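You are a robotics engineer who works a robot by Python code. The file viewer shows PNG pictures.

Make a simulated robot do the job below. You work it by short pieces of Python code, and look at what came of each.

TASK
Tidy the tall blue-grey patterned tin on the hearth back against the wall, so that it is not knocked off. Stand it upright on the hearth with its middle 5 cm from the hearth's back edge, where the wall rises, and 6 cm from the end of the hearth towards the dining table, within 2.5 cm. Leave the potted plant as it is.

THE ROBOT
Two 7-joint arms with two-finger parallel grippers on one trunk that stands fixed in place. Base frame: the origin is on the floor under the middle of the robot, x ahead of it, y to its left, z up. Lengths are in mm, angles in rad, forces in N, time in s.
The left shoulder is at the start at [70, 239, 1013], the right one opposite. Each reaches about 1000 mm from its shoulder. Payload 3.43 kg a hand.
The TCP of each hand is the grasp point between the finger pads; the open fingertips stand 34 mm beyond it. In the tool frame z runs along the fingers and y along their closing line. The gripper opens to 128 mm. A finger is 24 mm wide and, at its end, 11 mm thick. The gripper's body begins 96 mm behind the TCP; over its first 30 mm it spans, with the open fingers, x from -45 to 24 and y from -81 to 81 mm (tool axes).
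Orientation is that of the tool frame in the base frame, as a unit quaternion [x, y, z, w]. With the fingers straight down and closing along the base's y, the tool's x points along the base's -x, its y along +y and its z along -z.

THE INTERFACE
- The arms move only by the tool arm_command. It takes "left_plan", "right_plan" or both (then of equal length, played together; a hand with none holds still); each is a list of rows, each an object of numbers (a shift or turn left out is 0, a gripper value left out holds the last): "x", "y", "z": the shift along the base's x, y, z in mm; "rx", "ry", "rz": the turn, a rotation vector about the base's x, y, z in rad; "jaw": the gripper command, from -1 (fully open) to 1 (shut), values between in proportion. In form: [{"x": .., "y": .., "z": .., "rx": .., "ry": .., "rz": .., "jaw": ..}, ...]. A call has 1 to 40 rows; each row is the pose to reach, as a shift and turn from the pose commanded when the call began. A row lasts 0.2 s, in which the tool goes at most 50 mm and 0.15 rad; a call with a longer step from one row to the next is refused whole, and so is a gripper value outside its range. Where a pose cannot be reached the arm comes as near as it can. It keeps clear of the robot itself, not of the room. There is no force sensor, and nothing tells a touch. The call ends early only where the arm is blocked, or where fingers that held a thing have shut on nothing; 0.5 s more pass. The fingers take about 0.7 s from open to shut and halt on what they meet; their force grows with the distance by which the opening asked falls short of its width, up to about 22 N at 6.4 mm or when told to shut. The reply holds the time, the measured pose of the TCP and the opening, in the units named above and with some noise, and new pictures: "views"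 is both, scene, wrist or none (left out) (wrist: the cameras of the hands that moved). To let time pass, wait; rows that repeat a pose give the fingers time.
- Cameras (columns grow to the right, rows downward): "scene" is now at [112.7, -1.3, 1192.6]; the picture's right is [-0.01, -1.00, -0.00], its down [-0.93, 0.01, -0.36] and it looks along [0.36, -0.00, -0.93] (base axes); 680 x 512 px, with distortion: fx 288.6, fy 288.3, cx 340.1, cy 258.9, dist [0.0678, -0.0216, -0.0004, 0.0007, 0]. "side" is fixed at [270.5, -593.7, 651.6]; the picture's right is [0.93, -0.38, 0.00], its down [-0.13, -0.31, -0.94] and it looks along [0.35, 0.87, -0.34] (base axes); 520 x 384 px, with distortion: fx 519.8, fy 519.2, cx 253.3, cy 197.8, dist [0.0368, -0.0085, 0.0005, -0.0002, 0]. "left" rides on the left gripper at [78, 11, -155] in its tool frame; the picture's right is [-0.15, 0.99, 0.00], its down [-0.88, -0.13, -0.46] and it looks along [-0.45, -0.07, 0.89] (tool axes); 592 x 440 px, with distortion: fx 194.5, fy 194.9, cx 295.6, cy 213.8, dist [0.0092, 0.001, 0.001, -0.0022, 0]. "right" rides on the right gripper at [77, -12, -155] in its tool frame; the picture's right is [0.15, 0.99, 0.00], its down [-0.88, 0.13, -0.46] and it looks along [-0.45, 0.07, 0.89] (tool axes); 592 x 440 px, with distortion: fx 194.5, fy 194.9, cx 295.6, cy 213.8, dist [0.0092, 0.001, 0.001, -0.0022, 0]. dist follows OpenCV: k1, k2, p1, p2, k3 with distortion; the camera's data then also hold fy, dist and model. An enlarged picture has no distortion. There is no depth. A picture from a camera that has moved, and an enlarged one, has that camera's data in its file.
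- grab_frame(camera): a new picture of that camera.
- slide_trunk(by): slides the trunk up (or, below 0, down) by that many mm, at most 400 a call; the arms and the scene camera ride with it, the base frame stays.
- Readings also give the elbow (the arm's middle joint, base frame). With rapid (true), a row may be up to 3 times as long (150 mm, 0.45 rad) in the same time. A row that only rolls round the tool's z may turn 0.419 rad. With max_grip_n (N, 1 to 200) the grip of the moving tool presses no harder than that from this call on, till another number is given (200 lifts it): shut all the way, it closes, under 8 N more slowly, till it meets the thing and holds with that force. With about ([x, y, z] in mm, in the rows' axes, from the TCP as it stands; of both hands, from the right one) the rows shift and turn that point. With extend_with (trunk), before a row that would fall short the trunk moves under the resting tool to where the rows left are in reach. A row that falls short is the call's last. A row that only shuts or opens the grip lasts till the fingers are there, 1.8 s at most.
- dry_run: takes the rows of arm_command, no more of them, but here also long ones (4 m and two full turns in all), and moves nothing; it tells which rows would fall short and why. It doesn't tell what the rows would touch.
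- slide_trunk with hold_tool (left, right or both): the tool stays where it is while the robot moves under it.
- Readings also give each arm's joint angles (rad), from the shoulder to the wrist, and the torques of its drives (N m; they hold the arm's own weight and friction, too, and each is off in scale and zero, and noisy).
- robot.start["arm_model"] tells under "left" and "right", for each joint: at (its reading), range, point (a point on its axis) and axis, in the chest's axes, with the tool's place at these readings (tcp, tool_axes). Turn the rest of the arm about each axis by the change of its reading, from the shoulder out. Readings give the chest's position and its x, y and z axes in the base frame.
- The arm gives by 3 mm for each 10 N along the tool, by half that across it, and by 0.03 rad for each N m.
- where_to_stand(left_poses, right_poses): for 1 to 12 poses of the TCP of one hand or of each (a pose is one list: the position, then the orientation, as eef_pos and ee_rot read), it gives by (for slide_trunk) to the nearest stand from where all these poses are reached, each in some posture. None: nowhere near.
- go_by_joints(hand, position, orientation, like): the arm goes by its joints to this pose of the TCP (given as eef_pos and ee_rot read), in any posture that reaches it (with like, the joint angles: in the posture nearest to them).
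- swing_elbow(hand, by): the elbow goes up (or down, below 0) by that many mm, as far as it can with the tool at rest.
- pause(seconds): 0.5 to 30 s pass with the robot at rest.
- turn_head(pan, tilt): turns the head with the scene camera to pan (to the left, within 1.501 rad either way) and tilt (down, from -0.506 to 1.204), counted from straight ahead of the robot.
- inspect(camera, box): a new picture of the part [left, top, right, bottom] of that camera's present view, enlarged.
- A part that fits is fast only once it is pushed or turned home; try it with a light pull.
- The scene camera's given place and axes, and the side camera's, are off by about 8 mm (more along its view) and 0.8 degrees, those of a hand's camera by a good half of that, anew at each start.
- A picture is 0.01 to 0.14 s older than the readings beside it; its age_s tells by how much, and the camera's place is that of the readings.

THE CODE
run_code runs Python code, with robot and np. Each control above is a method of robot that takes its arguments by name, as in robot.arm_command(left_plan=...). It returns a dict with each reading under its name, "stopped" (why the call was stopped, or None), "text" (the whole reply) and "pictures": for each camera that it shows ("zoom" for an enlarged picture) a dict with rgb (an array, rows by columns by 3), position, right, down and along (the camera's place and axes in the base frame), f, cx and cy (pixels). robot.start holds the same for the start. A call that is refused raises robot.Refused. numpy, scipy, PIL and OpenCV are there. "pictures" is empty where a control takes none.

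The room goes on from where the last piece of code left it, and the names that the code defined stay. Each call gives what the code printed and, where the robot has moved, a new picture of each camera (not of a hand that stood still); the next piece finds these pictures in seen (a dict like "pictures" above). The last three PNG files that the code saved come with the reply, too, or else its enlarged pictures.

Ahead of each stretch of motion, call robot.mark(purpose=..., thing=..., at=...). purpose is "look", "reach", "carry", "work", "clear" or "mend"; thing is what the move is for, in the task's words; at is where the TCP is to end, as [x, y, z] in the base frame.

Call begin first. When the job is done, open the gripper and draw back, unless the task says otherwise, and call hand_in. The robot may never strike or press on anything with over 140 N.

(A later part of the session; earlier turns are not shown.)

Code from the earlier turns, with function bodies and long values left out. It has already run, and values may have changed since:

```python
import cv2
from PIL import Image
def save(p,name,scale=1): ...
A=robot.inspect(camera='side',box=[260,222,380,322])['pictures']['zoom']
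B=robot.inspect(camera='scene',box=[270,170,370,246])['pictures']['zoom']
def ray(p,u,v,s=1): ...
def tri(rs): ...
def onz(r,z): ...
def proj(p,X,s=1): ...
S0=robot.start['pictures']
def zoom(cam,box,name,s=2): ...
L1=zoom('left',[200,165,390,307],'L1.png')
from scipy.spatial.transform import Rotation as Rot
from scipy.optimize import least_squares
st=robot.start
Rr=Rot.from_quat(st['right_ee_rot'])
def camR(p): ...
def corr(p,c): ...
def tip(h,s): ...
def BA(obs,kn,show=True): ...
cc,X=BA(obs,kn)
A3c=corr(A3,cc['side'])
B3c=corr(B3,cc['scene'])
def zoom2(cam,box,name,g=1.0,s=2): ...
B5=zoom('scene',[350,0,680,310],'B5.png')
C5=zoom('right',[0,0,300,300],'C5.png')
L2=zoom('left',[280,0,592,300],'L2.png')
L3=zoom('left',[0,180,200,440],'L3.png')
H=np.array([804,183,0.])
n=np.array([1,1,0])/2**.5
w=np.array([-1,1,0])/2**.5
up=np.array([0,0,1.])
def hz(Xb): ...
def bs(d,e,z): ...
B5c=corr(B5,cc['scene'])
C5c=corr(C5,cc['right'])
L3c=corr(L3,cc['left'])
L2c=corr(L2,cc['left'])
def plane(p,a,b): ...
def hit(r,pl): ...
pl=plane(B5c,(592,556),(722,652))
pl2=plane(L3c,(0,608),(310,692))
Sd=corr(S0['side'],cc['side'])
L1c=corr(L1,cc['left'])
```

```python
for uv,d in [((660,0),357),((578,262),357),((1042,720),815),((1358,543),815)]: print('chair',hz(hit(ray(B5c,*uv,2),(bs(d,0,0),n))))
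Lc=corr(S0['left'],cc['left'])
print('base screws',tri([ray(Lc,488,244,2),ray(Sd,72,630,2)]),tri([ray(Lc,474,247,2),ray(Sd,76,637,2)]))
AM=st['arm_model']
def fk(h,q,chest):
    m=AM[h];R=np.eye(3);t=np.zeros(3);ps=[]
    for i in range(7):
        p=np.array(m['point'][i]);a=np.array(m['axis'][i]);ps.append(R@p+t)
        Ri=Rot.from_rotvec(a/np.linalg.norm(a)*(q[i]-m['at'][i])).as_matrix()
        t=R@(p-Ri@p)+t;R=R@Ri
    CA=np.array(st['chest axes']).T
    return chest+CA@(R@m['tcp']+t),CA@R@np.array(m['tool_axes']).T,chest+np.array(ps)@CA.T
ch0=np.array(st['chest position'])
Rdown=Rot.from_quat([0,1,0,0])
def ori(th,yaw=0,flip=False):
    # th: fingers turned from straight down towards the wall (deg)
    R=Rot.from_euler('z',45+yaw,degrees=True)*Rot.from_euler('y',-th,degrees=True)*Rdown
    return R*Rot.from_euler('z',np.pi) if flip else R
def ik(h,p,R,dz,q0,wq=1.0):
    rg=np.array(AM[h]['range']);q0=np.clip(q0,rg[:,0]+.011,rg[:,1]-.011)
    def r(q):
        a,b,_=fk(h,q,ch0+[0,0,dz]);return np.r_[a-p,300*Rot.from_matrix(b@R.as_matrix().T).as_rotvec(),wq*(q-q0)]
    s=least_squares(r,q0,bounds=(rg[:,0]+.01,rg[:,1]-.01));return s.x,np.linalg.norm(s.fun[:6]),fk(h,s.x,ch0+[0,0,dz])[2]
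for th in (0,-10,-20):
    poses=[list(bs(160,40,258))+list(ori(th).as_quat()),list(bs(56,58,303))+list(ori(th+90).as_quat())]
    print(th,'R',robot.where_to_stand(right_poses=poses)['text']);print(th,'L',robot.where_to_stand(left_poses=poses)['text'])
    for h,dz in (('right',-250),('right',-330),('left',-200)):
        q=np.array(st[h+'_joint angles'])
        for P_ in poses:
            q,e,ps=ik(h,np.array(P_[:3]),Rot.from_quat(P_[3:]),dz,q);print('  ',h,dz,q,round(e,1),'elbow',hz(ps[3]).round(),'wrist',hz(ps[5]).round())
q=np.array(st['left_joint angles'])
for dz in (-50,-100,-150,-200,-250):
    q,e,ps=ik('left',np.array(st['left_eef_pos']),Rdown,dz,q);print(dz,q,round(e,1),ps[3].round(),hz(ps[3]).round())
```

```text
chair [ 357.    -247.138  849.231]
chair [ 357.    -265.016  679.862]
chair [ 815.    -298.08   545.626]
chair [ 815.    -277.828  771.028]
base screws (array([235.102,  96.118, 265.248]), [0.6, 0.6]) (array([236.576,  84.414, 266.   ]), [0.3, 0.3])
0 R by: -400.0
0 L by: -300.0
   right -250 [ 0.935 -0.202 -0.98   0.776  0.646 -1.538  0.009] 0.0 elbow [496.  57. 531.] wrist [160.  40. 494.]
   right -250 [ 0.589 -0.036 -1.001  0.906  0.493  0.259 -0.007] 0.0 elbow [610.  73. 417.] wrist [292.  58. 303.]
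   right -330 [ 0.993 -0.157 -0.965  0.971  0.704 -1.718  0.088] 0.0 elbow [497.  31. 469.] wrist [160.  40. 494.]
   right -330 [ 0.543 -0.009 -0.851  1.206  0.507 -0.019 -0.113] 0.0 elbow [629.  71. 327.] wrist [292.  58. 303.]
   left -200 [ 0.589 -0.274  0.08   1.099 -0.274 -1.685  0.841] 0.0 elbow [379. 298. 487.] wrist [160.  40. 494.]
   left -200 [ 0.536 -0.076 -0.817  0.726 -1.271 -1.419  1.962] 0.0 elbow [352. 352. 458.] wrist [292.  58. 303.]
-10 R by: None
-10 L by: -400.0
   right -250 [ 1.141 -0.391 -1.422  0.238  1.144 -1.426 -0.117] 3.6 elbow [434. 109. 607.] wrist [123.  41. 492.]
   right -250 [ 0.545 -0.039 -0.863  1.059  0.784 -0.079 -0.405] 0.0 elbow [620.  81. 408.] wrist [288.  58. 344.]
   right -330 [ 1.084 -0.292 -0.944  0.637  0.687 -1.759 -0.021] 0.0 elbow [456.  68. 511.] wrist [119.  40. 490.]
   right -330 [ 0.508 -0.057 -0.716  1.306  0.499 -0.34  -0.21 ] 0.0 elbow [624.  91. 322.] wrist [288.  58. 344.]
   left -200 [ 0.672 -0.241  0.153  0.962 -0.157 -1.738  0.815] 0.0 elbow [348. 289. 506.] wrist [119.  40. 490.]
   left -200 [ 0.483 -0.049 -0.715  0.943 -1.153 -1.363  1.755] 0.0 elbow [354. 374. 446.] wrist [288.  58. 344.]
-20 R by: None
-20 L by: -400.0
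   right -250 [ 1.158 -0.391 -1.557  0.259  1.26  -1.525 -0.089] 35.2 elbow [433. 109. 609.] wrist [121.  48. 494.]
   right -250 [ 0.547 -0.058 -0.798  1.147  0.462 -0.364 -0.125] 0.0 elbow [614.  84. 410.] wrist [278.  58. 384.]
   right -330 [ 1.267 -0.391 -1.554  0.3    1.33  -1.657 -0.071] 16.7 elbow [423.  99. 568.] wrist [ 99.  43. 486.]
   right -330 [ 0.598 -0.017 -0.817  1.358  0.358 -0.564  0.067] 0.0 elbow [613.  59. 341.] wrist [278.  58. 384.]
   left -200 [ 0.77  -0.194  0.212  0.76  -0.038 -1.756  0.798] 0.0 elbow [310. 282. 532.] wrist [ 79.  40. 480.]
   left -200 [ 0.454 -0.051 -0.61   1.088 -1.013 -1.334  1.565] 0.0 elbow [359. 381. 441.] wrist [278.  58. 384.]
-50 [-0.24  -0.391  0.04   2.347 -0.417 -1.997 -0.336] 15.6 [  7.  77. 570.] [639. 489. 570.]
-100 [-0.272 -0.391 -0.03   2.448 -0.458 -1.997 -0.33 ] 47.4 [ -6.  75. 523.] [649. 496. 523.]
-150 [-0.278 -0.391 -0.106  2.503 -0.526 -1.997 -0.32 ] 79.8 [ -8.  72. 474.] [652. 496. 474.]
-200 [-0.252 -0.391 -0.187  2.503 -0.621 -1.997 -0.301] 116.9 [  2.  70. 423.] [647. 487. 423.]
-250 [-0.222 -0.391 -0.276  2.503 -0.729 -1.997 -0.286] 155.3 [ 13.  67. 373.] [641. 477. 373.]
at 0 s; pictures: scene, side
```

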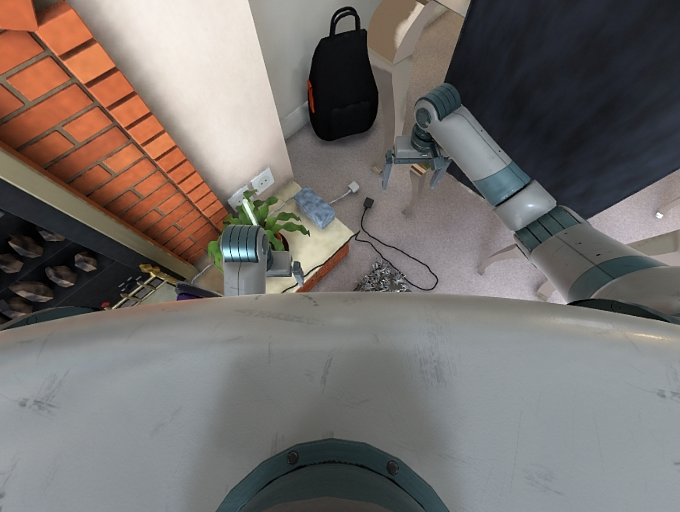

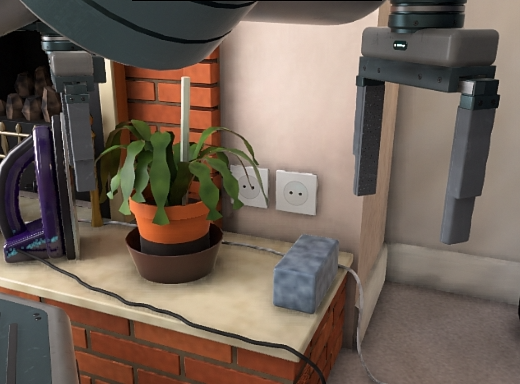

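```python
for th in (35,45,55):
  for yaw in (0,7):
    poses=[list(bs(184,40,262))+list(ori(th).as_quat()),list(bs(61,55,300))+list(ori(90-th,yaw,True).as_quat())]
    print(th,yaw,'R',robot.where_to_stand(right_poses=poses)['text'])
    for dz in (-150,):
        q=np.array(st['right_joint angles'])
        q,e,ps=ik('right',np.array(poses[0][:3]),Rot.from_quat(poses[0][3:]),dz,q);print('  ',dz,q,round(e,1),'elbow',hz(ps[3]).round(),'wrist',hz(ps[5]).round())
        for s in (1,-1):
            q1=q.copy();q1[6]+=s*np.pi
            q1,e,ps=ik('right',np.array(poses[1][:3]),Rot.from_quat(poses[1][3:]),dz,q1);print('     ',s,q1,round(e,1),'elbow',hz(ps[3]).round(),'wrist',hz(ps[5]).round())
def rows(ps,Rs,p0,R0,jaw=None):
    out=[]
    for i,(p,R) in enumerate(zip(ps,Rs)):
        d=p-p0;r=(R*R0.inv()).as_rotvec()
        o=dict(zip(('x','y','z','rx','ry','rz'),map(float,np.r_[d,r])))
        if jaw is not None: o['jaw']=float(jaw[i] if np.ndim(jaw) else jaw)
        out.append(o)
    return out
p0=np.array(st['right_eef_pos'])
rz=lambda a:Rot.from_euler('z',a)
r=robot.dry_run(right_plan=rows([bs(260,40,360),bs(184,40,262),bs(220,0,380),bs(200,0,380),bs(61,55,340),bs(61,55,300)],[ori(45),ori(45),ori(45)*rz(1.57),ori(45,5)*rz(3.1),ori(45,5,True),ori(45,5,True)],p0,Rr));print(r['text'])
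print([onz(ray(Lc,*uv,2),255) for uv in [(280,318),(530,285),(690,30),(0,165)]])
```

```text
35 0 R by: -400.0
   -150 [ 0.592  0.107 -1.034  1.207  0.492 -0.865  0.111] 0.0 elbow [652.  29. 516.] wrist [319.  40. 455.]
      1 [ 0.63  -0.122 -0.88   0.835  0.536 -0.409  2.992] 0.0 elbow [576.  88. 533.] wrist [254.  55. 435.]
      -1 [ 0.715 -0.069 -1.135  0.835  0.509 -0.345 -2.992] 0.0 elbow [572.  58. 550.] wrist [254.  55. 435.]
35 7 R by: -400.0
   -150 [ 0.592  0.107 -1.034  1.207  0.492 -0.865  0.111] 0.0 elbow [652.  29. 516.] wrist [319.  40. 455.]
      1 [ 0.692 -0.094 -0.971  0.777  0.924 -0.391  2.667] 0.0 elbow [570.  67. 548.] wrist [253.  31. 435.]
      -1 [ 0.903 -0.03  -1.59   0.777  0.927 -0.158 -2.992] 0.0 elbow [549.  16. 597.] wrist [253.  31. 435.]
45 0 R by: -400.0
   -150 [ 0.538  0.155 -1.043  1.24   0.441 -0.649  0.14 ] 0.0 elbow [681.  29. 504.] wrist [351.  40. 429.]
      1 [ 0.665 -0.178 -0.8    0.808  0.464 -0.638  2.992] 0.0 elbow [554.  96. 548.] wrist [228.  55. 467.]
      -1 [ 0.795 -0.096 -1.199  0.808  0.614 -0.538 -2.992] 0.0 elbow [549.  51. 574.] wrist [228.  55. 467.]
45 7 R by: -400.0
   -150 [ 0.538  0.155 -1.043  1.24   0.441 -0.649  0.14 ] 0.0 elbow [681.  29. 504.] wrist [351.  40. 429.]
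      1 [ 0.742 -0.133 -0.958  0.757  0.755 -0.594  2.831] 0.0 elbow [549.  69. 565.] wrist [227.  35. 467.]
      -1 [ 1.004 -0.073 -1.73   0.757  1.11  -0.316 -2.992] 0.1 elbow [522.  14. 630.] wrist [227.  35. 467.]
55 0 R by: -400.0
   -150 [ 0.495  0.184 -1.056  1.223  0.37  -0.408  0.188] 0.0 elbow [701.  32. 495.] wrist [377.  40. 397.]
      1 [ 0.743 -0.247 -0.766  0.695  0.437 -0.807  2.992] 0.0 elbow [521. 102. 576.] wrist [196.  55. 493.]
      -1 [ 0.918 -0.151 -1.366  0.695  0.83  -0.659 -2.992] 0.0 elbow [513.  51. 613.] wrist [196.  55. 493.]
55 7 R by: -400.0
   -150 [ 0.495  0.184 -1.056  1.223  0.37  -0.408  0.188] 0.0 elbow [701.  32. 495.] wrist [377.  40. 397.]
      1 [ 0.815 -0.205 -0.946  0.645  0.707 -0.761  2.866] 0.0 elbow [516.  78. 592.] wrist [195.  38. 493.]
      -1 [ 1.17  -0.179 -2.133  0.696  1.561 -0.35  -2.992] 5.1 elbow [479.  27. 684.] wrist [199.  43. 494.]
right hand would fall short: row 5, 6 (row 5: the arm is stretched; short by 43.0 mm and 0.017 rad; the last pose is in reach with the trunk moved by -200.0 mm; with extend_with the robot looks for a place from which the rows are in reach)
[array([ 268.44 , -108.792,  255.   ]), array([272.59 , 121.558, 255.   ]), array([127.212, 266.562, 255.   ]), array([ 133.253, -256.199,  255.   ])]
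at 0 s; pictures: scene, side
```

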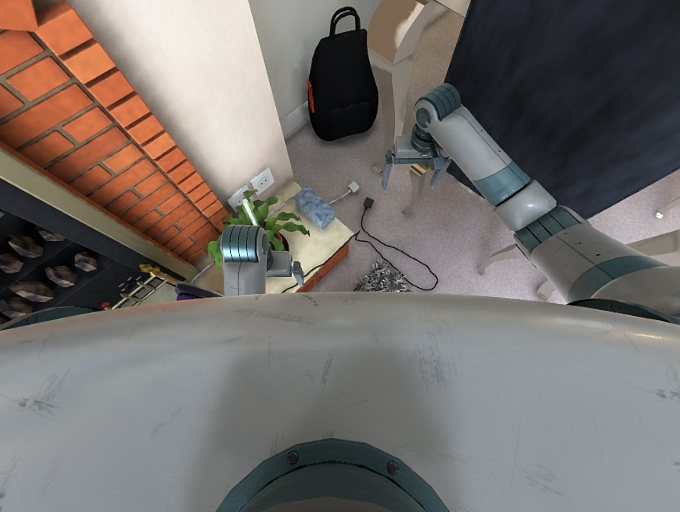

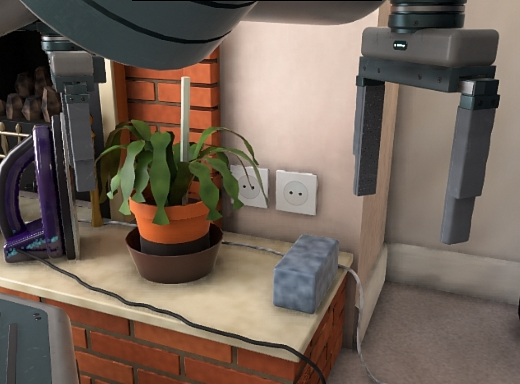

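```python
pre=bs(184+75,40,262+75)
robot.mark(purpose='reach',thing='tall blue-grey patterned tin',at=[float(v) for v in bs(184,40,262)])
r=robot.slide_trunk(by=-150);print(r['text'])
p0=np.array(r['right_eef_pos']);R0=Rot.from_quat(r['right_ee_rot'])
for yaw in (4,7,10):
    print(robot.dry_run(right_plan=rows([pre,bs(184,40,262),bs(184,20,320),bs(170,0,350),bs(130,20,350),bs(61,55,330),bs(61,55,298)],[ori(45),ori(45),ori(45),ori(45,yaw)*rz(1.57),ori(45,yaw)*rz(3.0),ori(45,yaw,True),ori(45,yaw,True)],p0,R0))['text'])
```

```text
time_s: 2.3
left_eef_pos: [317.5, 172.4, 319.9]
left_ee_rot: [0.0, 1.0, 0.001, 0.0]
left_grip_width: 128.2
left_joint angles: [-0.25, -0.106, -0.129, 2.234, -0.148, -1.991, 0.038]
left_joint torques: [4.38, -3.64, -1.56, 6.17, 0.16, 0.09, 0.01]
left_elbow: [-4.6, 189.5, 442.6]
right_eef_pos: [595.4, -203.6, 356.2]
right_ee_rot: [0.0, 1.0, 0.0, -0.001]
right_grip_width: 127.8
right_joint angles: [0.602, 0.419, -0.726, 1.562, 0.693, -1.766, 0.661]
right_joint torques: [26.18, 2.62, 6.88, 1.96, -0.19, 0.43, -0.25]
right_elbow: [316.2, -395.2, 546.7]
trunk travel left (down, up): [-343.0, 597.0]
chest position: [2.3, -1.4, 866.8]
chest axes: [[1.0, 0.0, -0.0025], [0.0, 1.0, 0.0007], [0.0025, -0.0007, 1.0]]
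head pan, tilt: [-0.01, 1.201]
every row is in reach
every row is in reach
every row is in reach
at 2 s; pictures: scene, right, left, side
```

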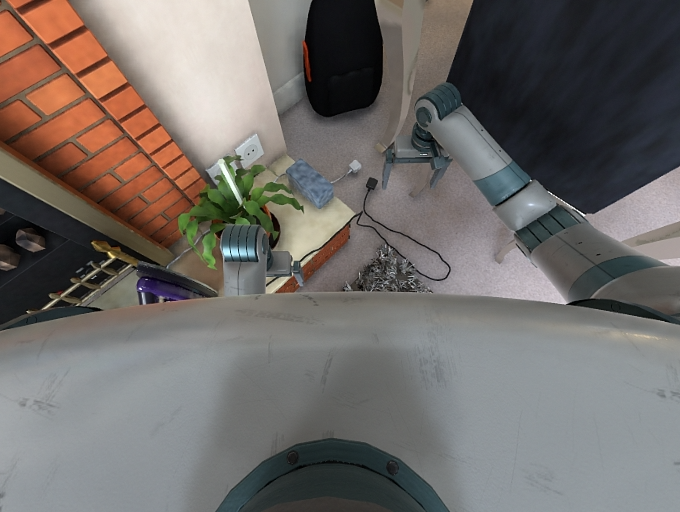

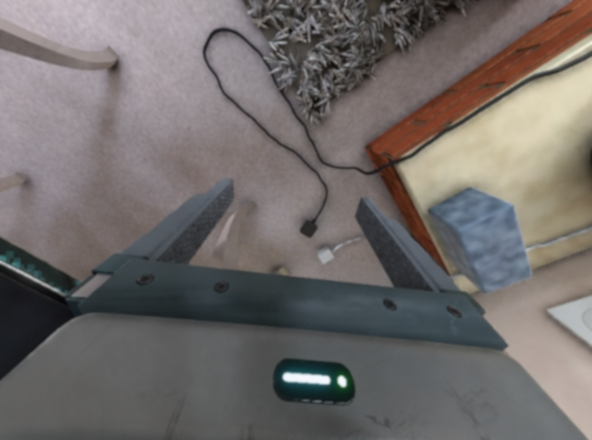

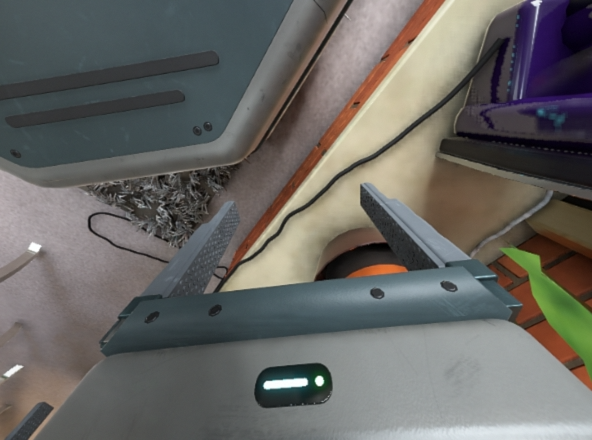

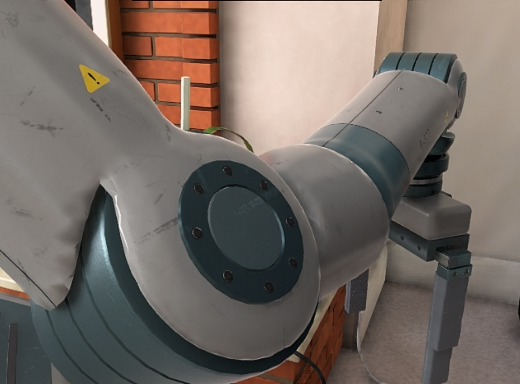

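```python
S1=seen
B6=robot.inspect(camera='scene',box=[170,130,370,280])['pictures']['zoom']
from scipy.spatial.transform import Slerp
def ease(N):
    t=np.arange(1,N+1)/N;return t*t*(3-2*t)
def jaw(o): return 1-2*o/128
cur_p,cur_R=p0.copy(),R0
def play(ps,Rs,j=None,**kw):
    global cur_p,cur_R,last
    last=robot.arm_command(right_plan=rows(ps,Rs,cur_p,cur_R,j),**kw)
    cur_p,cur_R=np.array(ps[-1]),Rs[-1]
    print(last['text']);print('stopped',last['stopped'],'tcp',hz(last['right_eef_pos']),'aim',hz(cur_p),'rot err deg',np.degrees((Rot.from_quat(last['right_ee_rot'])*cur_R.inv()).as_rotvec()),'elbow',hz(last['right_elbow']))
def line(p,R,N):
    s=ease(N);sl=Slerp([0,1],Rot.concatenate([cur_R,R]))
    return [cur_p+(p-cur_p)*k for k in s],[sl(k) for k in s]
ps,Rs=line(pre,ori(45),12)
play(ps,Rs,jaw(100))
```

```text
time_s: 5.2
left_eef_pos: [317.0, 172.6, 318.4]
left_ee_rot: [0.0, 1.0, 0.0, -0.001]
left_grip_width: 128.2
left_joint angles: [-0.25, -0.106, -0.127, 2.231, -0.147, -1.99, 0.038]
left_joint torques: [3.73, -4.22, -1.66, 6.51, 0.1, 0.01, -0.03]
left_elbow: [-4.1, 189.9, 445.1]
right_eef_pos: [594.1, 28.2, 336.4]
right_ee_rot: [-0.353, 0.854, 0.147, 0.352]
right_grip_width: 100.1
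right_joint angles: [0.438, 0.33, -0.96, 1.677, 0.401, -0.892, 0.201]
right_joint torques: [20.34, -0.63, 6.23, 3.1, -0.36, 1.08, -0.25]
right_elbow: [261.7, -353.1, 495.4]
right joints allow a turn about the tool's z of: [1.92, -5.236]
trunk travel left (down, up): [-343.0, 597.0]
chest position: [2.0, -1.0, 867.1]
chest axes: [[1.0, 0.0, -0.0022], [0.0, 1.0, 0.0002], [0.0022, -0.0002, 1.0]]
head pan, tilt: [-0.01, 1.201]
stopped None tcp [257.882  38.962 336.4  ] aim [259.  40. 337.] rot err deg [ 0.006  0.202 -0.024] elbow [762.544   4.384 495.4  ]
at 5 s; pictures: scene, right, side, 050_zoom.png
```

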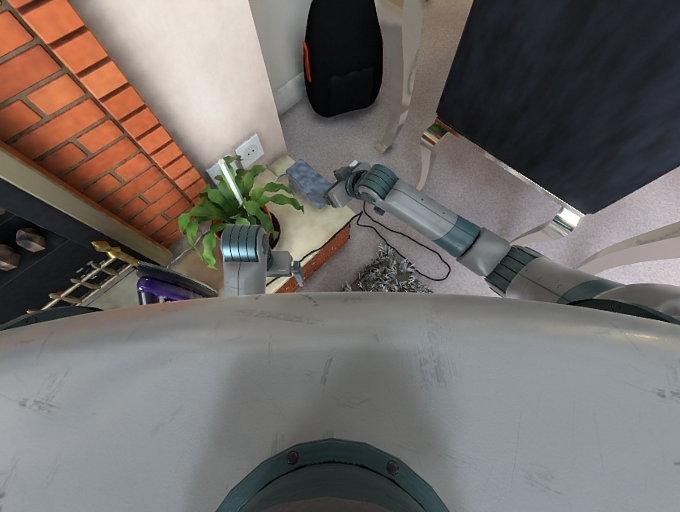

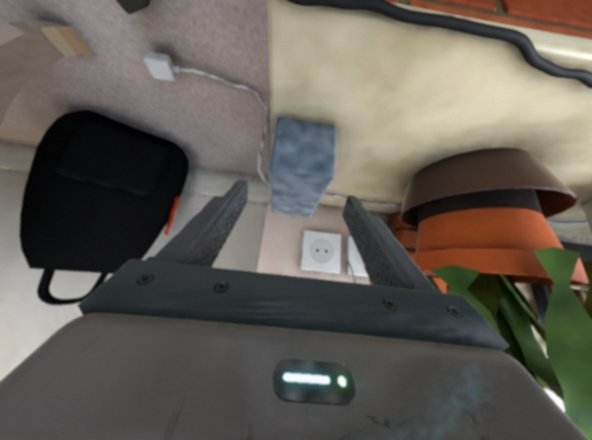

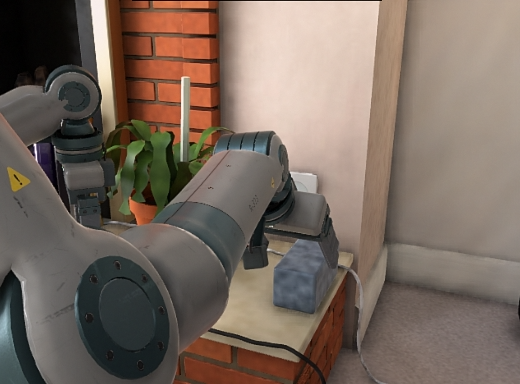

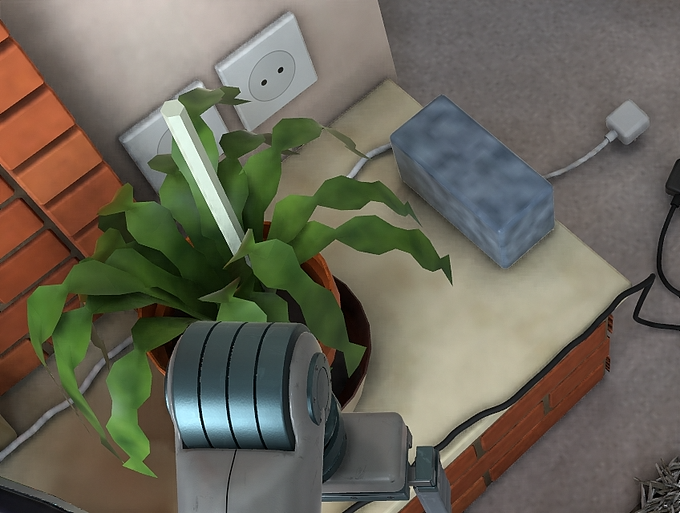

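```python
import itertools
def boxedges(c,R,size):
    V=np.array(list(itertools.product((-1,1),repeat=3)));W=c+(V*np.array(size)/2)@R.T
    return [(W[i],W[j]) for i in range(8) for j in range(i) if np.abs(V[i]-V[j]).sum()==2]
def overlay(p,cam,edges,name,s=2):
    q=corr(p,cc[cam]);im=np.array(Image.fromarray(p['rgb']).resize((p['rgb'].shape[1]*s,p['rgb'].shape[0]*s),Image.LANCZOS))
    for a,b in edges:
        u=proj(q,np.linspace(a,b,12),s)
        cv2.polylines(im,[np.round(u*16).astype(np.int32)],False,(255,0,0),1,cv2.LINE_AA,4)
    Image.fromarray(im).save(name)
RH=np.stack([n,w,up],1)
hearth=[(bs(0,0,216),bs(343,0,216)),(bs(0,0,216),bs(0,300,216)),(bs(343,0,216),bs(343,300,216))]
E=boxedges(bs(173.5,40,252),RH,(146,67,69))+hearth
C7=robot.inspect(camera='right',box=[210,105,420,275])['pictures']['zoom']
overlay(C7,'right',E,'o1.png');overlay(A,'side',E,'o2.png');overlay(B,'scene',E,'o3.png')
print(proj(corr(C7,cc['right']),np.array([X['s1'],X['s2']]),2))
```

```text
[[597.608 758.81 ]
 [643.284 764.687]]
at 5 s; pictures: o1.png, o2.png, o3.png
```

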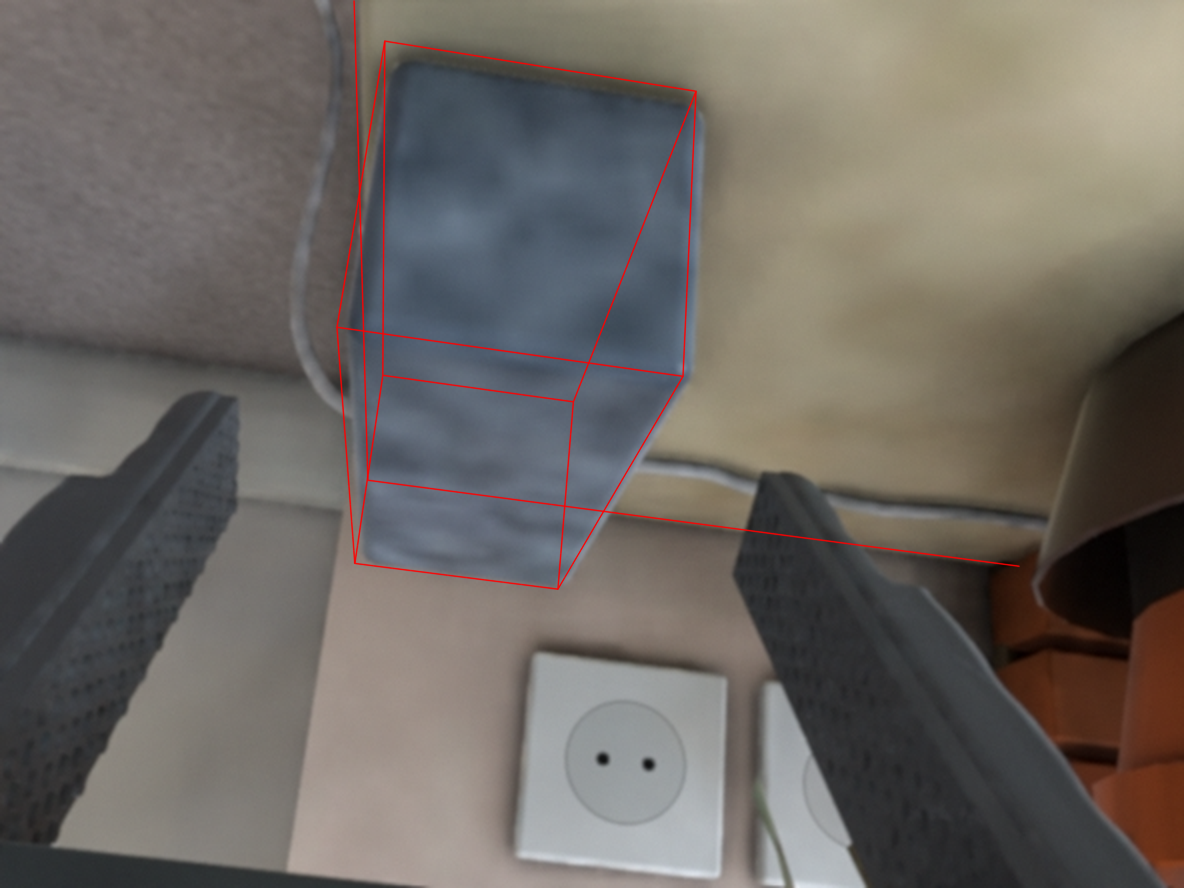

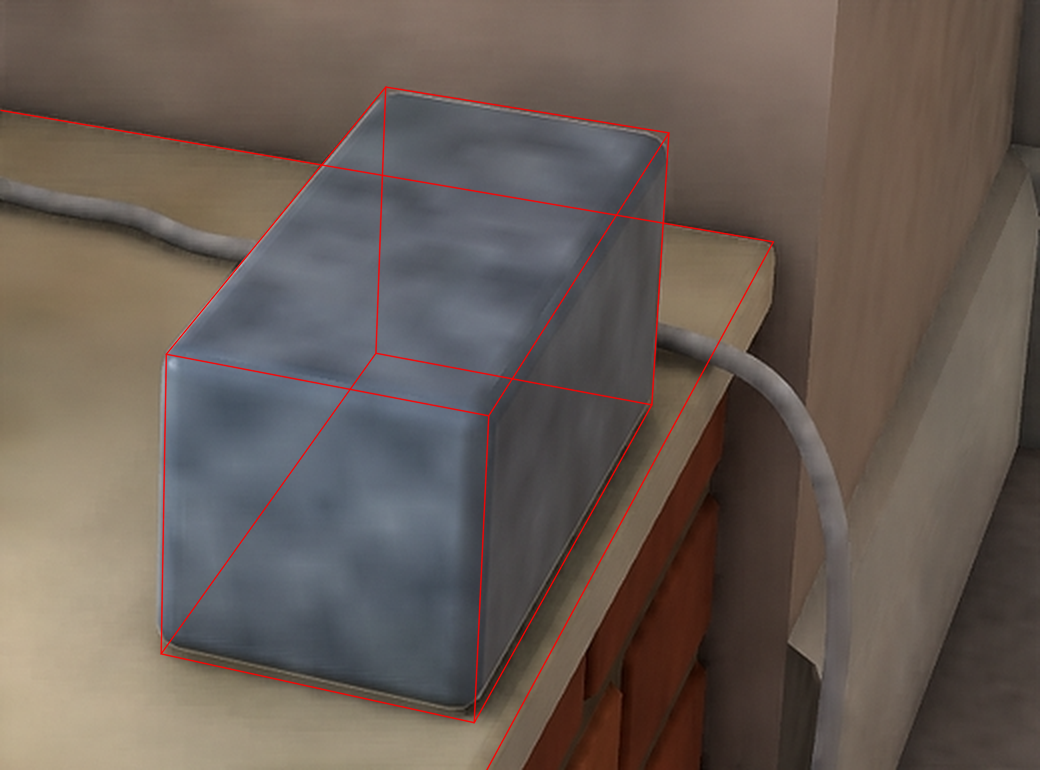

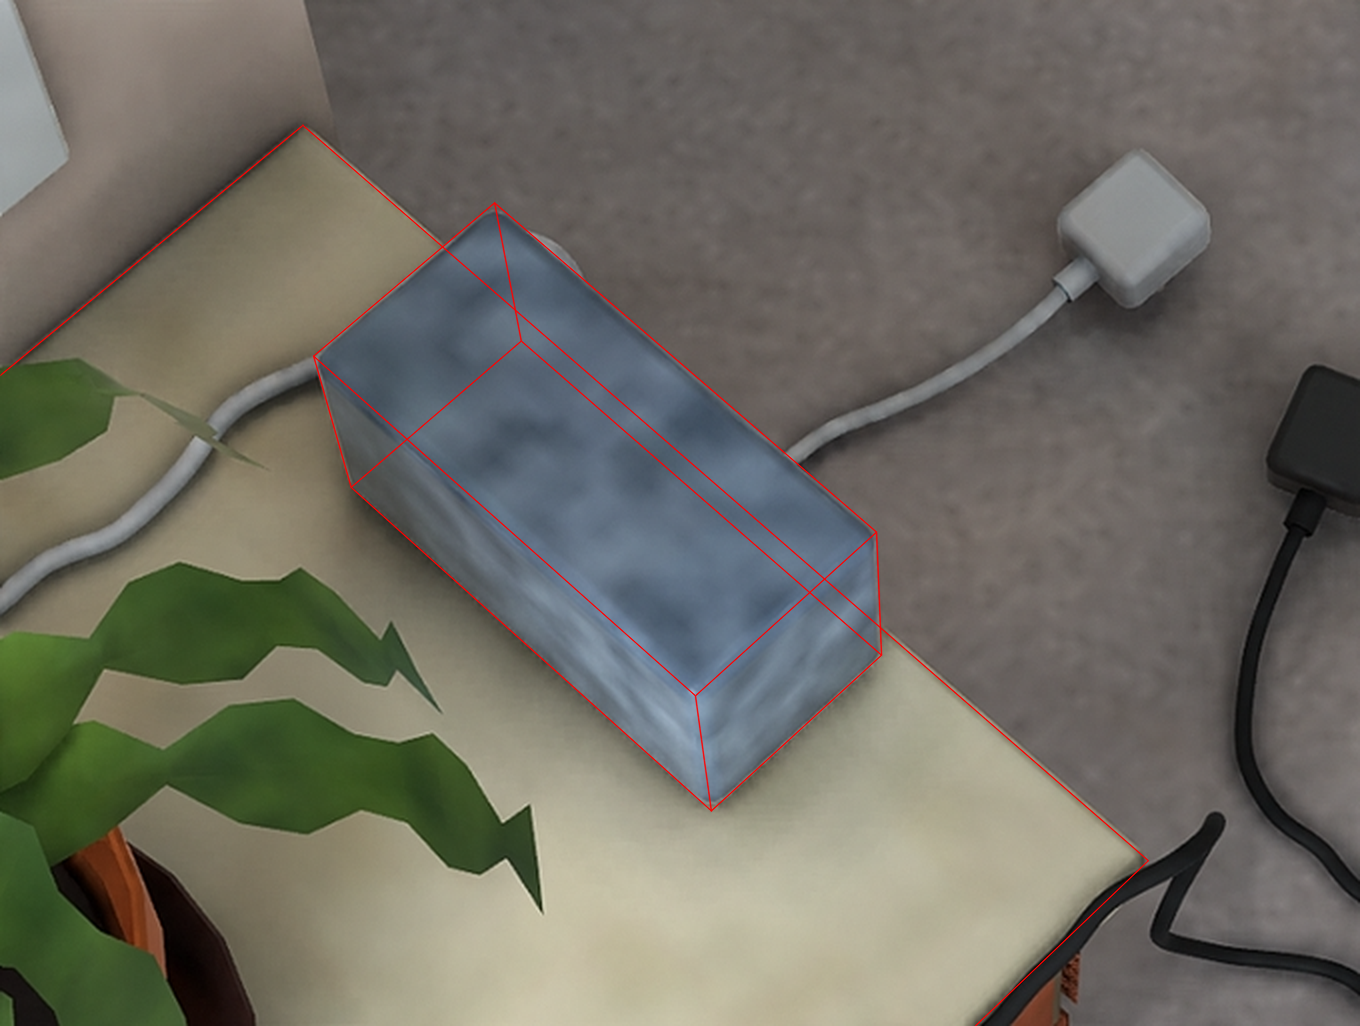

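```python
G=bs(184,42,263)
robot.mark(purpose='reach',thing='tall blue-grey patterned tin',at=[float(v) for v in G])
ps,Rs=line(G,ori(45),7)
play(ps+[G],Rs+[Rs[-1]],[jaw(100)]*7+[1])
grasp=last
for sg in (1,-1):
  for yaw in (3,7,10):
    print(sg,yaw,robot.dry_run(right_plan=rows([bs(184,20,320),bs(170,0,350),bs(130,20,350),bs(61,55,330),bs(61,55,298)],[ori(45),ori(45,yaw)*rz(sg*1.57),ori(45,yaw)*rz(sg*3.0),ori(45,yaw,True),ori(45,yaw,True)],cur_p,cur_R))['text'])
```

```text
time_s: 7.9
left_eef_pos: [317.0, 172.7, 318.3]
left_ee_rot: [0.0, 1.0, 0.0, -0.001]
left_grip_width: 128.2
left_joint angles: [-0.25, -0.106, -0.127, 2.231, -0.147, -1.99, 0.038]
left_joint torques: [4.09, -4.51, -1.76, 6.58, 0.11, 0.03, -0.02]
left_elbow: [-4.1, 189.9, 445.1]
right_eef_pos: [645.1, 81.2, 260.6]
right_ee_rot: [-0.354, 0.853, 0.147, 0.355]
right_grip_width: 69.9
right_joint angles: [0.511, 0.143, -1.005, 1.232, 0.433, -0.646, 0.098]
right_joint torques: [25.57, -3.06, 5.38, 3.22, -0.09, 1.1, -0.22]
right_elbow: [296.1, -272.1, 499.5]
right joints allow a turn about the tool's z of: [1.571, -5.236]
trunk travel left (down, up): [-343.0, 597.0]
chest position: [2.1, 0.4, 868.7]
chest axes: [[1.0, 0.0, -0.0024], [0.0, 1.0, -0.0001], [0.0024, 0.0001, 1.0]]
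head pan, tilt: [-0.01, 1.201]
stopped None tcp [184.343  40.376 260.6  ] aim [184.  42. 263.] rot err deg [ 0.104 -0.149  0.064] elbow [680.944  37.335 499.5  ]
1 3 every row is in reach
1 7 every row is in reach
1 10 every row is in reach
-1 3 every row is in reach
-1 7 every row is in reach
-1 10 every row is in reach
at 8 s; pictures: scene, right, side
```

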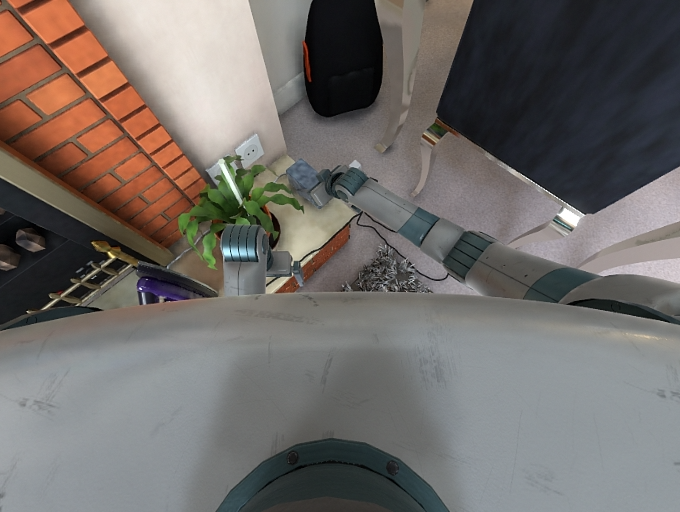

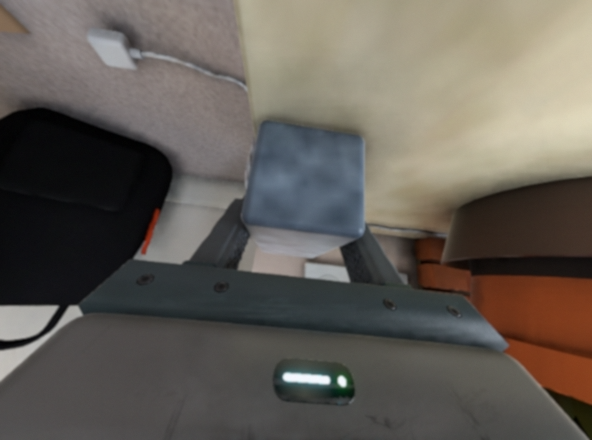

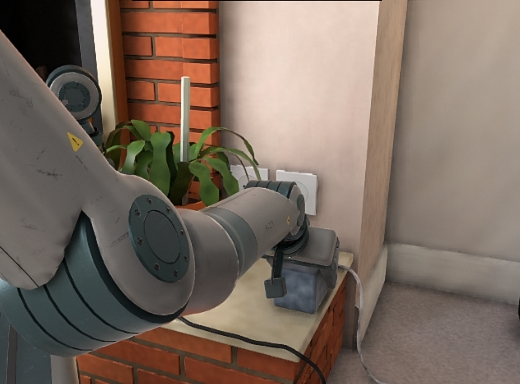

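```python
C8=robot.inspect(camera='right',box=[210,105,410,275])['pictures']['zoom']
Tc=bs(173.5,40.4,253.5);SZ=(150,70,70)
overlay(C8,'right',boxedges(Tc,RH,SZ)+hearth,'o1.png')
Rg=Rot.from_quat(grasp['right_ee_rot']);pg=np.array(grasp['right_eef_pos'])
tin_c=Rg.inv().apply(Tc-pg);tin_R=Rg.inv().as_matrix()@RH;print(tin_c,tin_R)
YAW=5
Rp=ori(45,YAW,True);Pp=bs(50,58,218.5+75)-Rp.apply(tin_c);print('place tcp',Pp,hz(Pp))
def ss(t,a,b): u=np.clip((t-a)/(b-a),0,1);return u*u*(3-2*u)
N=32;k=np.arange(1,N+1)
v=np.clip(np.minimum((k-2)/3,(28-k)/4),0,1);roll=np.cumsum(v)/v.sum();print(np.diff(roll).max()*np.pi)
d1,e1,z1=hz(Pp)
D=184+(d1-184)*ss(k,10,31);Ee=42+(8-42)*ss(k,2,10)+(e1-8)*ss(k,18,31);Z=263+(345-263)*ss(k,0,8)+(z1+22-345)*ss(k,24,32)
ps=[bs(*a) for a in zip(D,Ee,Z)];Rs=[ori(45,YAW*s)*rz(-np.pi*s) for s in roll]
leaves=np.array([[609.3,162.1,350],[632.6,251.3,396],[531,114.6,371.5],[554.2,127.1,372],[479.4,89.9,370],[506.6,93.3,371],tri([ray(A3c,700,405,2),ray(B3c,1025,706,2)])[0],tri([ray(A3c,765,480,2),ray(B3c,1100,752,2)])[0]]);print(hz(leaves))
def bdist(Q,c,R,size): return np.linalg.norm(np.maximum(np.abs((Q-c)@R)-np.array(size)/2,0),axis=1).min()
for p,R in zip(ps,Rs):
    M=R.as_matrix();V=hz(np.array(boxedges(p+M@tin_c,M@tin_R,SZ)).reshape(-1,3))
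    print(hz(p).round(),'low %.0f wall %.0f leaf tin %.0f body %.0f cam %.0f'%(V[:,2].min()-218.5,V[:,0].min(),bdist(leaves,p+M@tin_c,M@tin_R,SZ),bdist(leaves,p+M@[-10,0,-125],M,(70,124,60)),bdist(leaves,p+M@[83,-13,-167],M,(40,40,40))))
print(robot.dry_run(right_plan=rows(ps+[Pp],Rs+[Rp],cur_p,cur_R))['text'])
```

```text
[-2.607  0.016 12.696] [[-0.705 -0.001 -0.709]
 [-0.001  1.    -0.001]
 [ 0.709  0.    -0.705]]
place tcp [723.035 183.202 304.321] [ 57.108  57.394 304.321]
0.13962634015954656
[[152.452 122.895 350.   ]
 [ 72.903 169.493 396.   ]
 [241.406 144.674 371.5  ]
 [216.163 137.108 372.   ]
 [295.359 163.695 370.   ]
 [273.721 146.866 371.   ]
 [160.259 165.329 447.063]
 [147.656 145.632 407.594]]
[184.  42. 267.] low 6 wall 98 leaf tin 72 body 34 cam 123
[184.  42. 276.] low 15 wall 98 leaf tin 65 body 33 cam 120
[184.  41. 289.] low 27 wall 97 leaf tin 57 body 36 cam 120
[184.  37. 304.] low 40 wall 95 leaf tin 50 body 42 cam 127
[184.  31. 319.] low 51 wall 92 leaf tin 45 body 50 cam 140
[184.  25. 332.] low 59 wall 90 leaf tin 43 body 59 cam 155
[184.  19. 341.] low 64 wall 88 leaf tin 41 body 65 cam 170
[184.  13. 345.] low 63 wall 87 leaf tin 38 body 69 cam 183
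[184.   9. 345.] low 59 wall 87 leaf tin 36 body 72 cam 194
[184.   8. 345.] low 54 wall 88 leaf tin 37 body 73 cam 201
[183.   8. 345.] low 50 wall 88 leaf tin 40 body 76 cam 207
[181.   8. 345.] low 46 wall 87 leaf tin 42 body 81 cam 211
[177.   8. 345.] low 42 wall 86 leaf tin 43 body 89 cam 215
[172.   8. 345.] low 39 wall 84 leaf tin 44 body 97 cam 218
[166.   8. 345.] low 36 wall 81 leaf tin 45 body 98 cam 218
[159.   8. 345.] low 33 wall 78 leaf tin 45 body 96 cam 216
[151.   8. 345.] low 31 wall 75 leaf tin 48 body 93 cam 213
[143.   8. 345.] low 30 wall 71 leaf tin 52 body 87 cam 205
[134.   9. 345.] low 30 wall 67 leaf tin 57 body 82 cam 195
[125.  11. 345.] low 30 wall 63 leaf tin 60 body 76 cam 184
[116.  15. 345.] low 30 wall 58 leaf tin 63 body 70 cam 173
[107.  19. 345.] low 32 wall 54 leaf tin 65 body 65 cam 159
[ 98.  24. 345.] low 34 wall 50 leaf tin 66 body 60 cam 145
[ 90.  30. 345.] low 36 wall 45 leaf tin 67 body 57 cam 132
[ 82.  36. 344.] low 37 wall 40 leaf tin 67 body 54 cam 120
[ 75.  41. 342.] low 37 wall 31 leaf tin 68 body 47 cam 111
[ 69.  46. 339.] low 35 wall 24 leaf tin 69 body 40 cam 104
[ 64.  51. 336.] low 31 wall 19 leaf tin 70 body 32 cam 100
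[ 60.  54. 332.] low 28 wall 15 leaf tin 71 body 26 cam 98
[ 58.  57. 329.] low 25 wall 13 leaf tin 72 body 22 cam 96
[ 57.  57. 327.] low 23 wall 12 leaf tin 72 body 20 cam 94
[ 57.  57. 326.] low 22 wall 12 leaf tin 72 body 19 cam 94
every row is in reach
at 8 s; pictures: scene, side, o1.png
```

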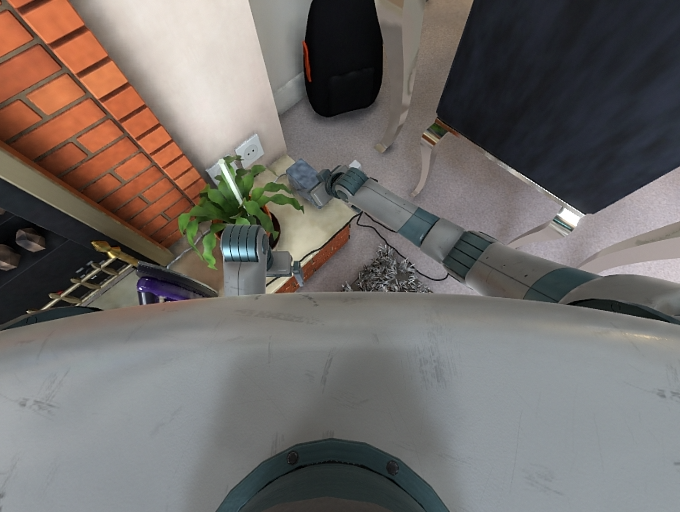

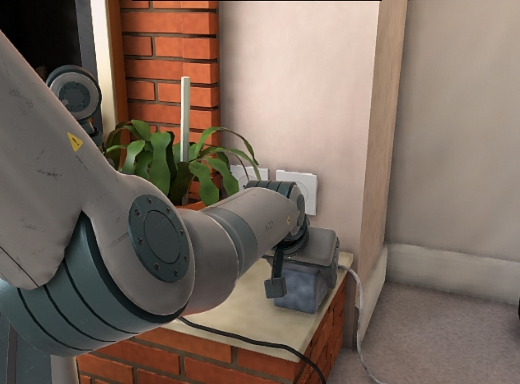

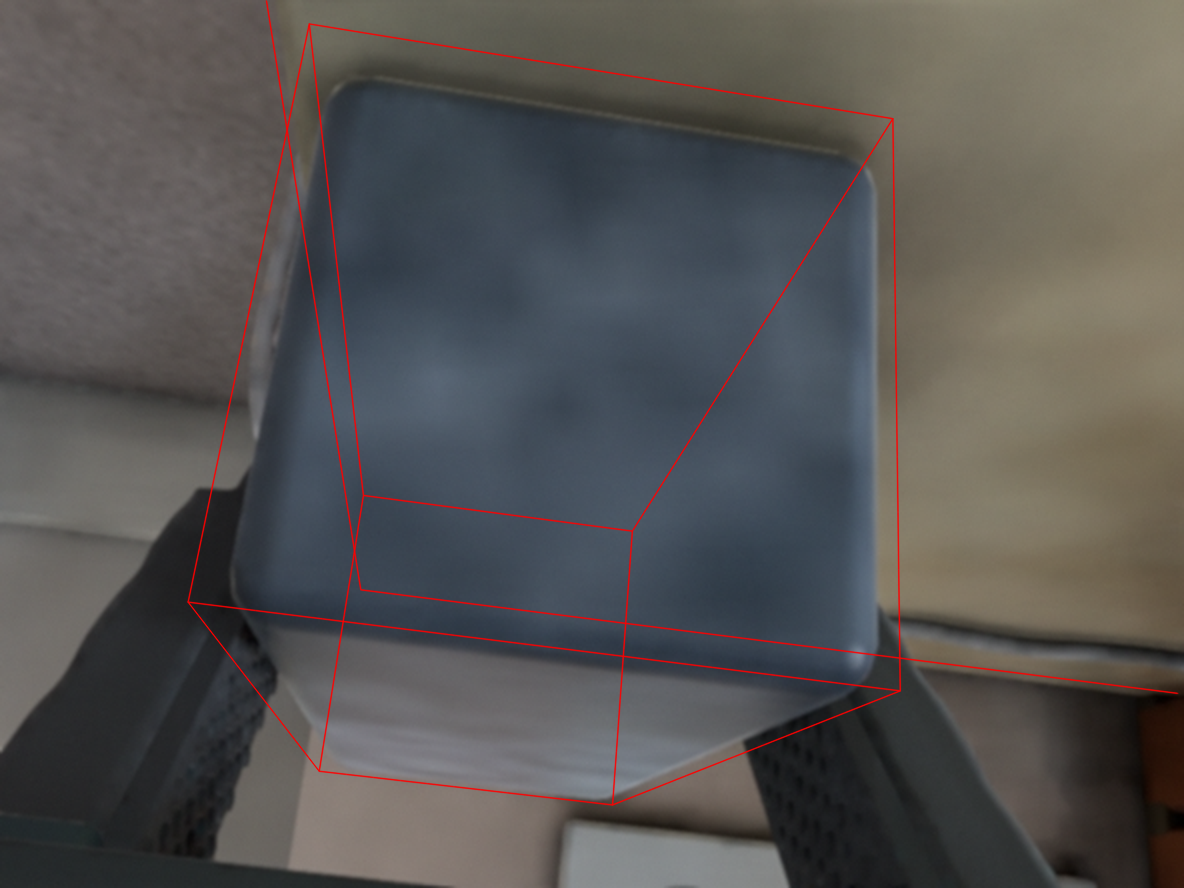

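```python
D=184+(d1+12-184)*ss(k,10,31)
ps=[bs(*a) for a in zip(D,Ee,Z)]
robot.mark(purpose='carry',thing='tall blue-grey patterned tin',at=[float(v) for v in Pp])
play(ps,Rs,1)
def tinE(r):
    M=Rot.from_quat(r['right_ee_rot']).as_matrix();p=np.array(r['right_eef_pos']);return boxedges(p+M@tin_c,M@tin_R,SZ)
A9=robot.inspect(camera='side',box=[250,170,390,300])['pictures']['zoom']
B9=robot.inspect(camera='scene',box=[235,125,345,207])['pictures']['zoom']
C9=robot.inspect(camera='right',box=[210,105,410,275])['pictures']['zoom']
for p,c,nm in ((A9,'side','o1'),(B9,'scene','o2'),(C9,'right','o3')): overlay(p,c,tinE(last)+hearth,nm+'.png')
```

```text
time_s: 14.7
left_eef_pos: [317.1, 172.9, 318.2]
left_ee_rot: [0.0, 1.0, 0.0, -0.001]
left_grip_width: 128.2
left_joint angles: [-0.25, -0.106, -0.129, 2.234, -0.148, -1.991, 0.038]
left_joint torques: [3.88, -4.45, -1.66, 6.39, 0.12, 0.01, -0.03]
left_elbow: [-5.3, 188.8, 442.4]
right_eef_pos: [714.9, 173.0, 325.2]
right_ee_rot: [0.839, 0.389, 0.346, -0.16]
right_grip_width: 69.9
right_joint angles: [1.274, -0.129, -2.349, 0.942, 0.41, -0.176, -1.611]
right_joint torques: [35.07, -2.99, 7.5, -3.91, -0.41, 0.44, -0.22]
right_elbow: [465.8, -159.6, 717.9]
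right joints allow a turn about the tool's z of: [5.061, -2.094]
trunk travel left (down, up): [-343.0, 597.0]
chest position: [2.1, -0.4, 868.2]
chest axes: [[1.0, 0.0, -0.0031], [0.0, 1.0, -0.0005], [0.0031, 0.0005, 1.0]]
head pan, tilt: [-0.01, 1.201]
stopped None tcp [ 70.074  55.932 325.2  ] aim [ 69.108  57.394 326.321] rot err deg [-0.177  0.096 -0.267] elbow [481.398  -3.111 717.9  ]
at 15 s; pictures: scene, right, side, o1.png, o2.png, o3.png
```

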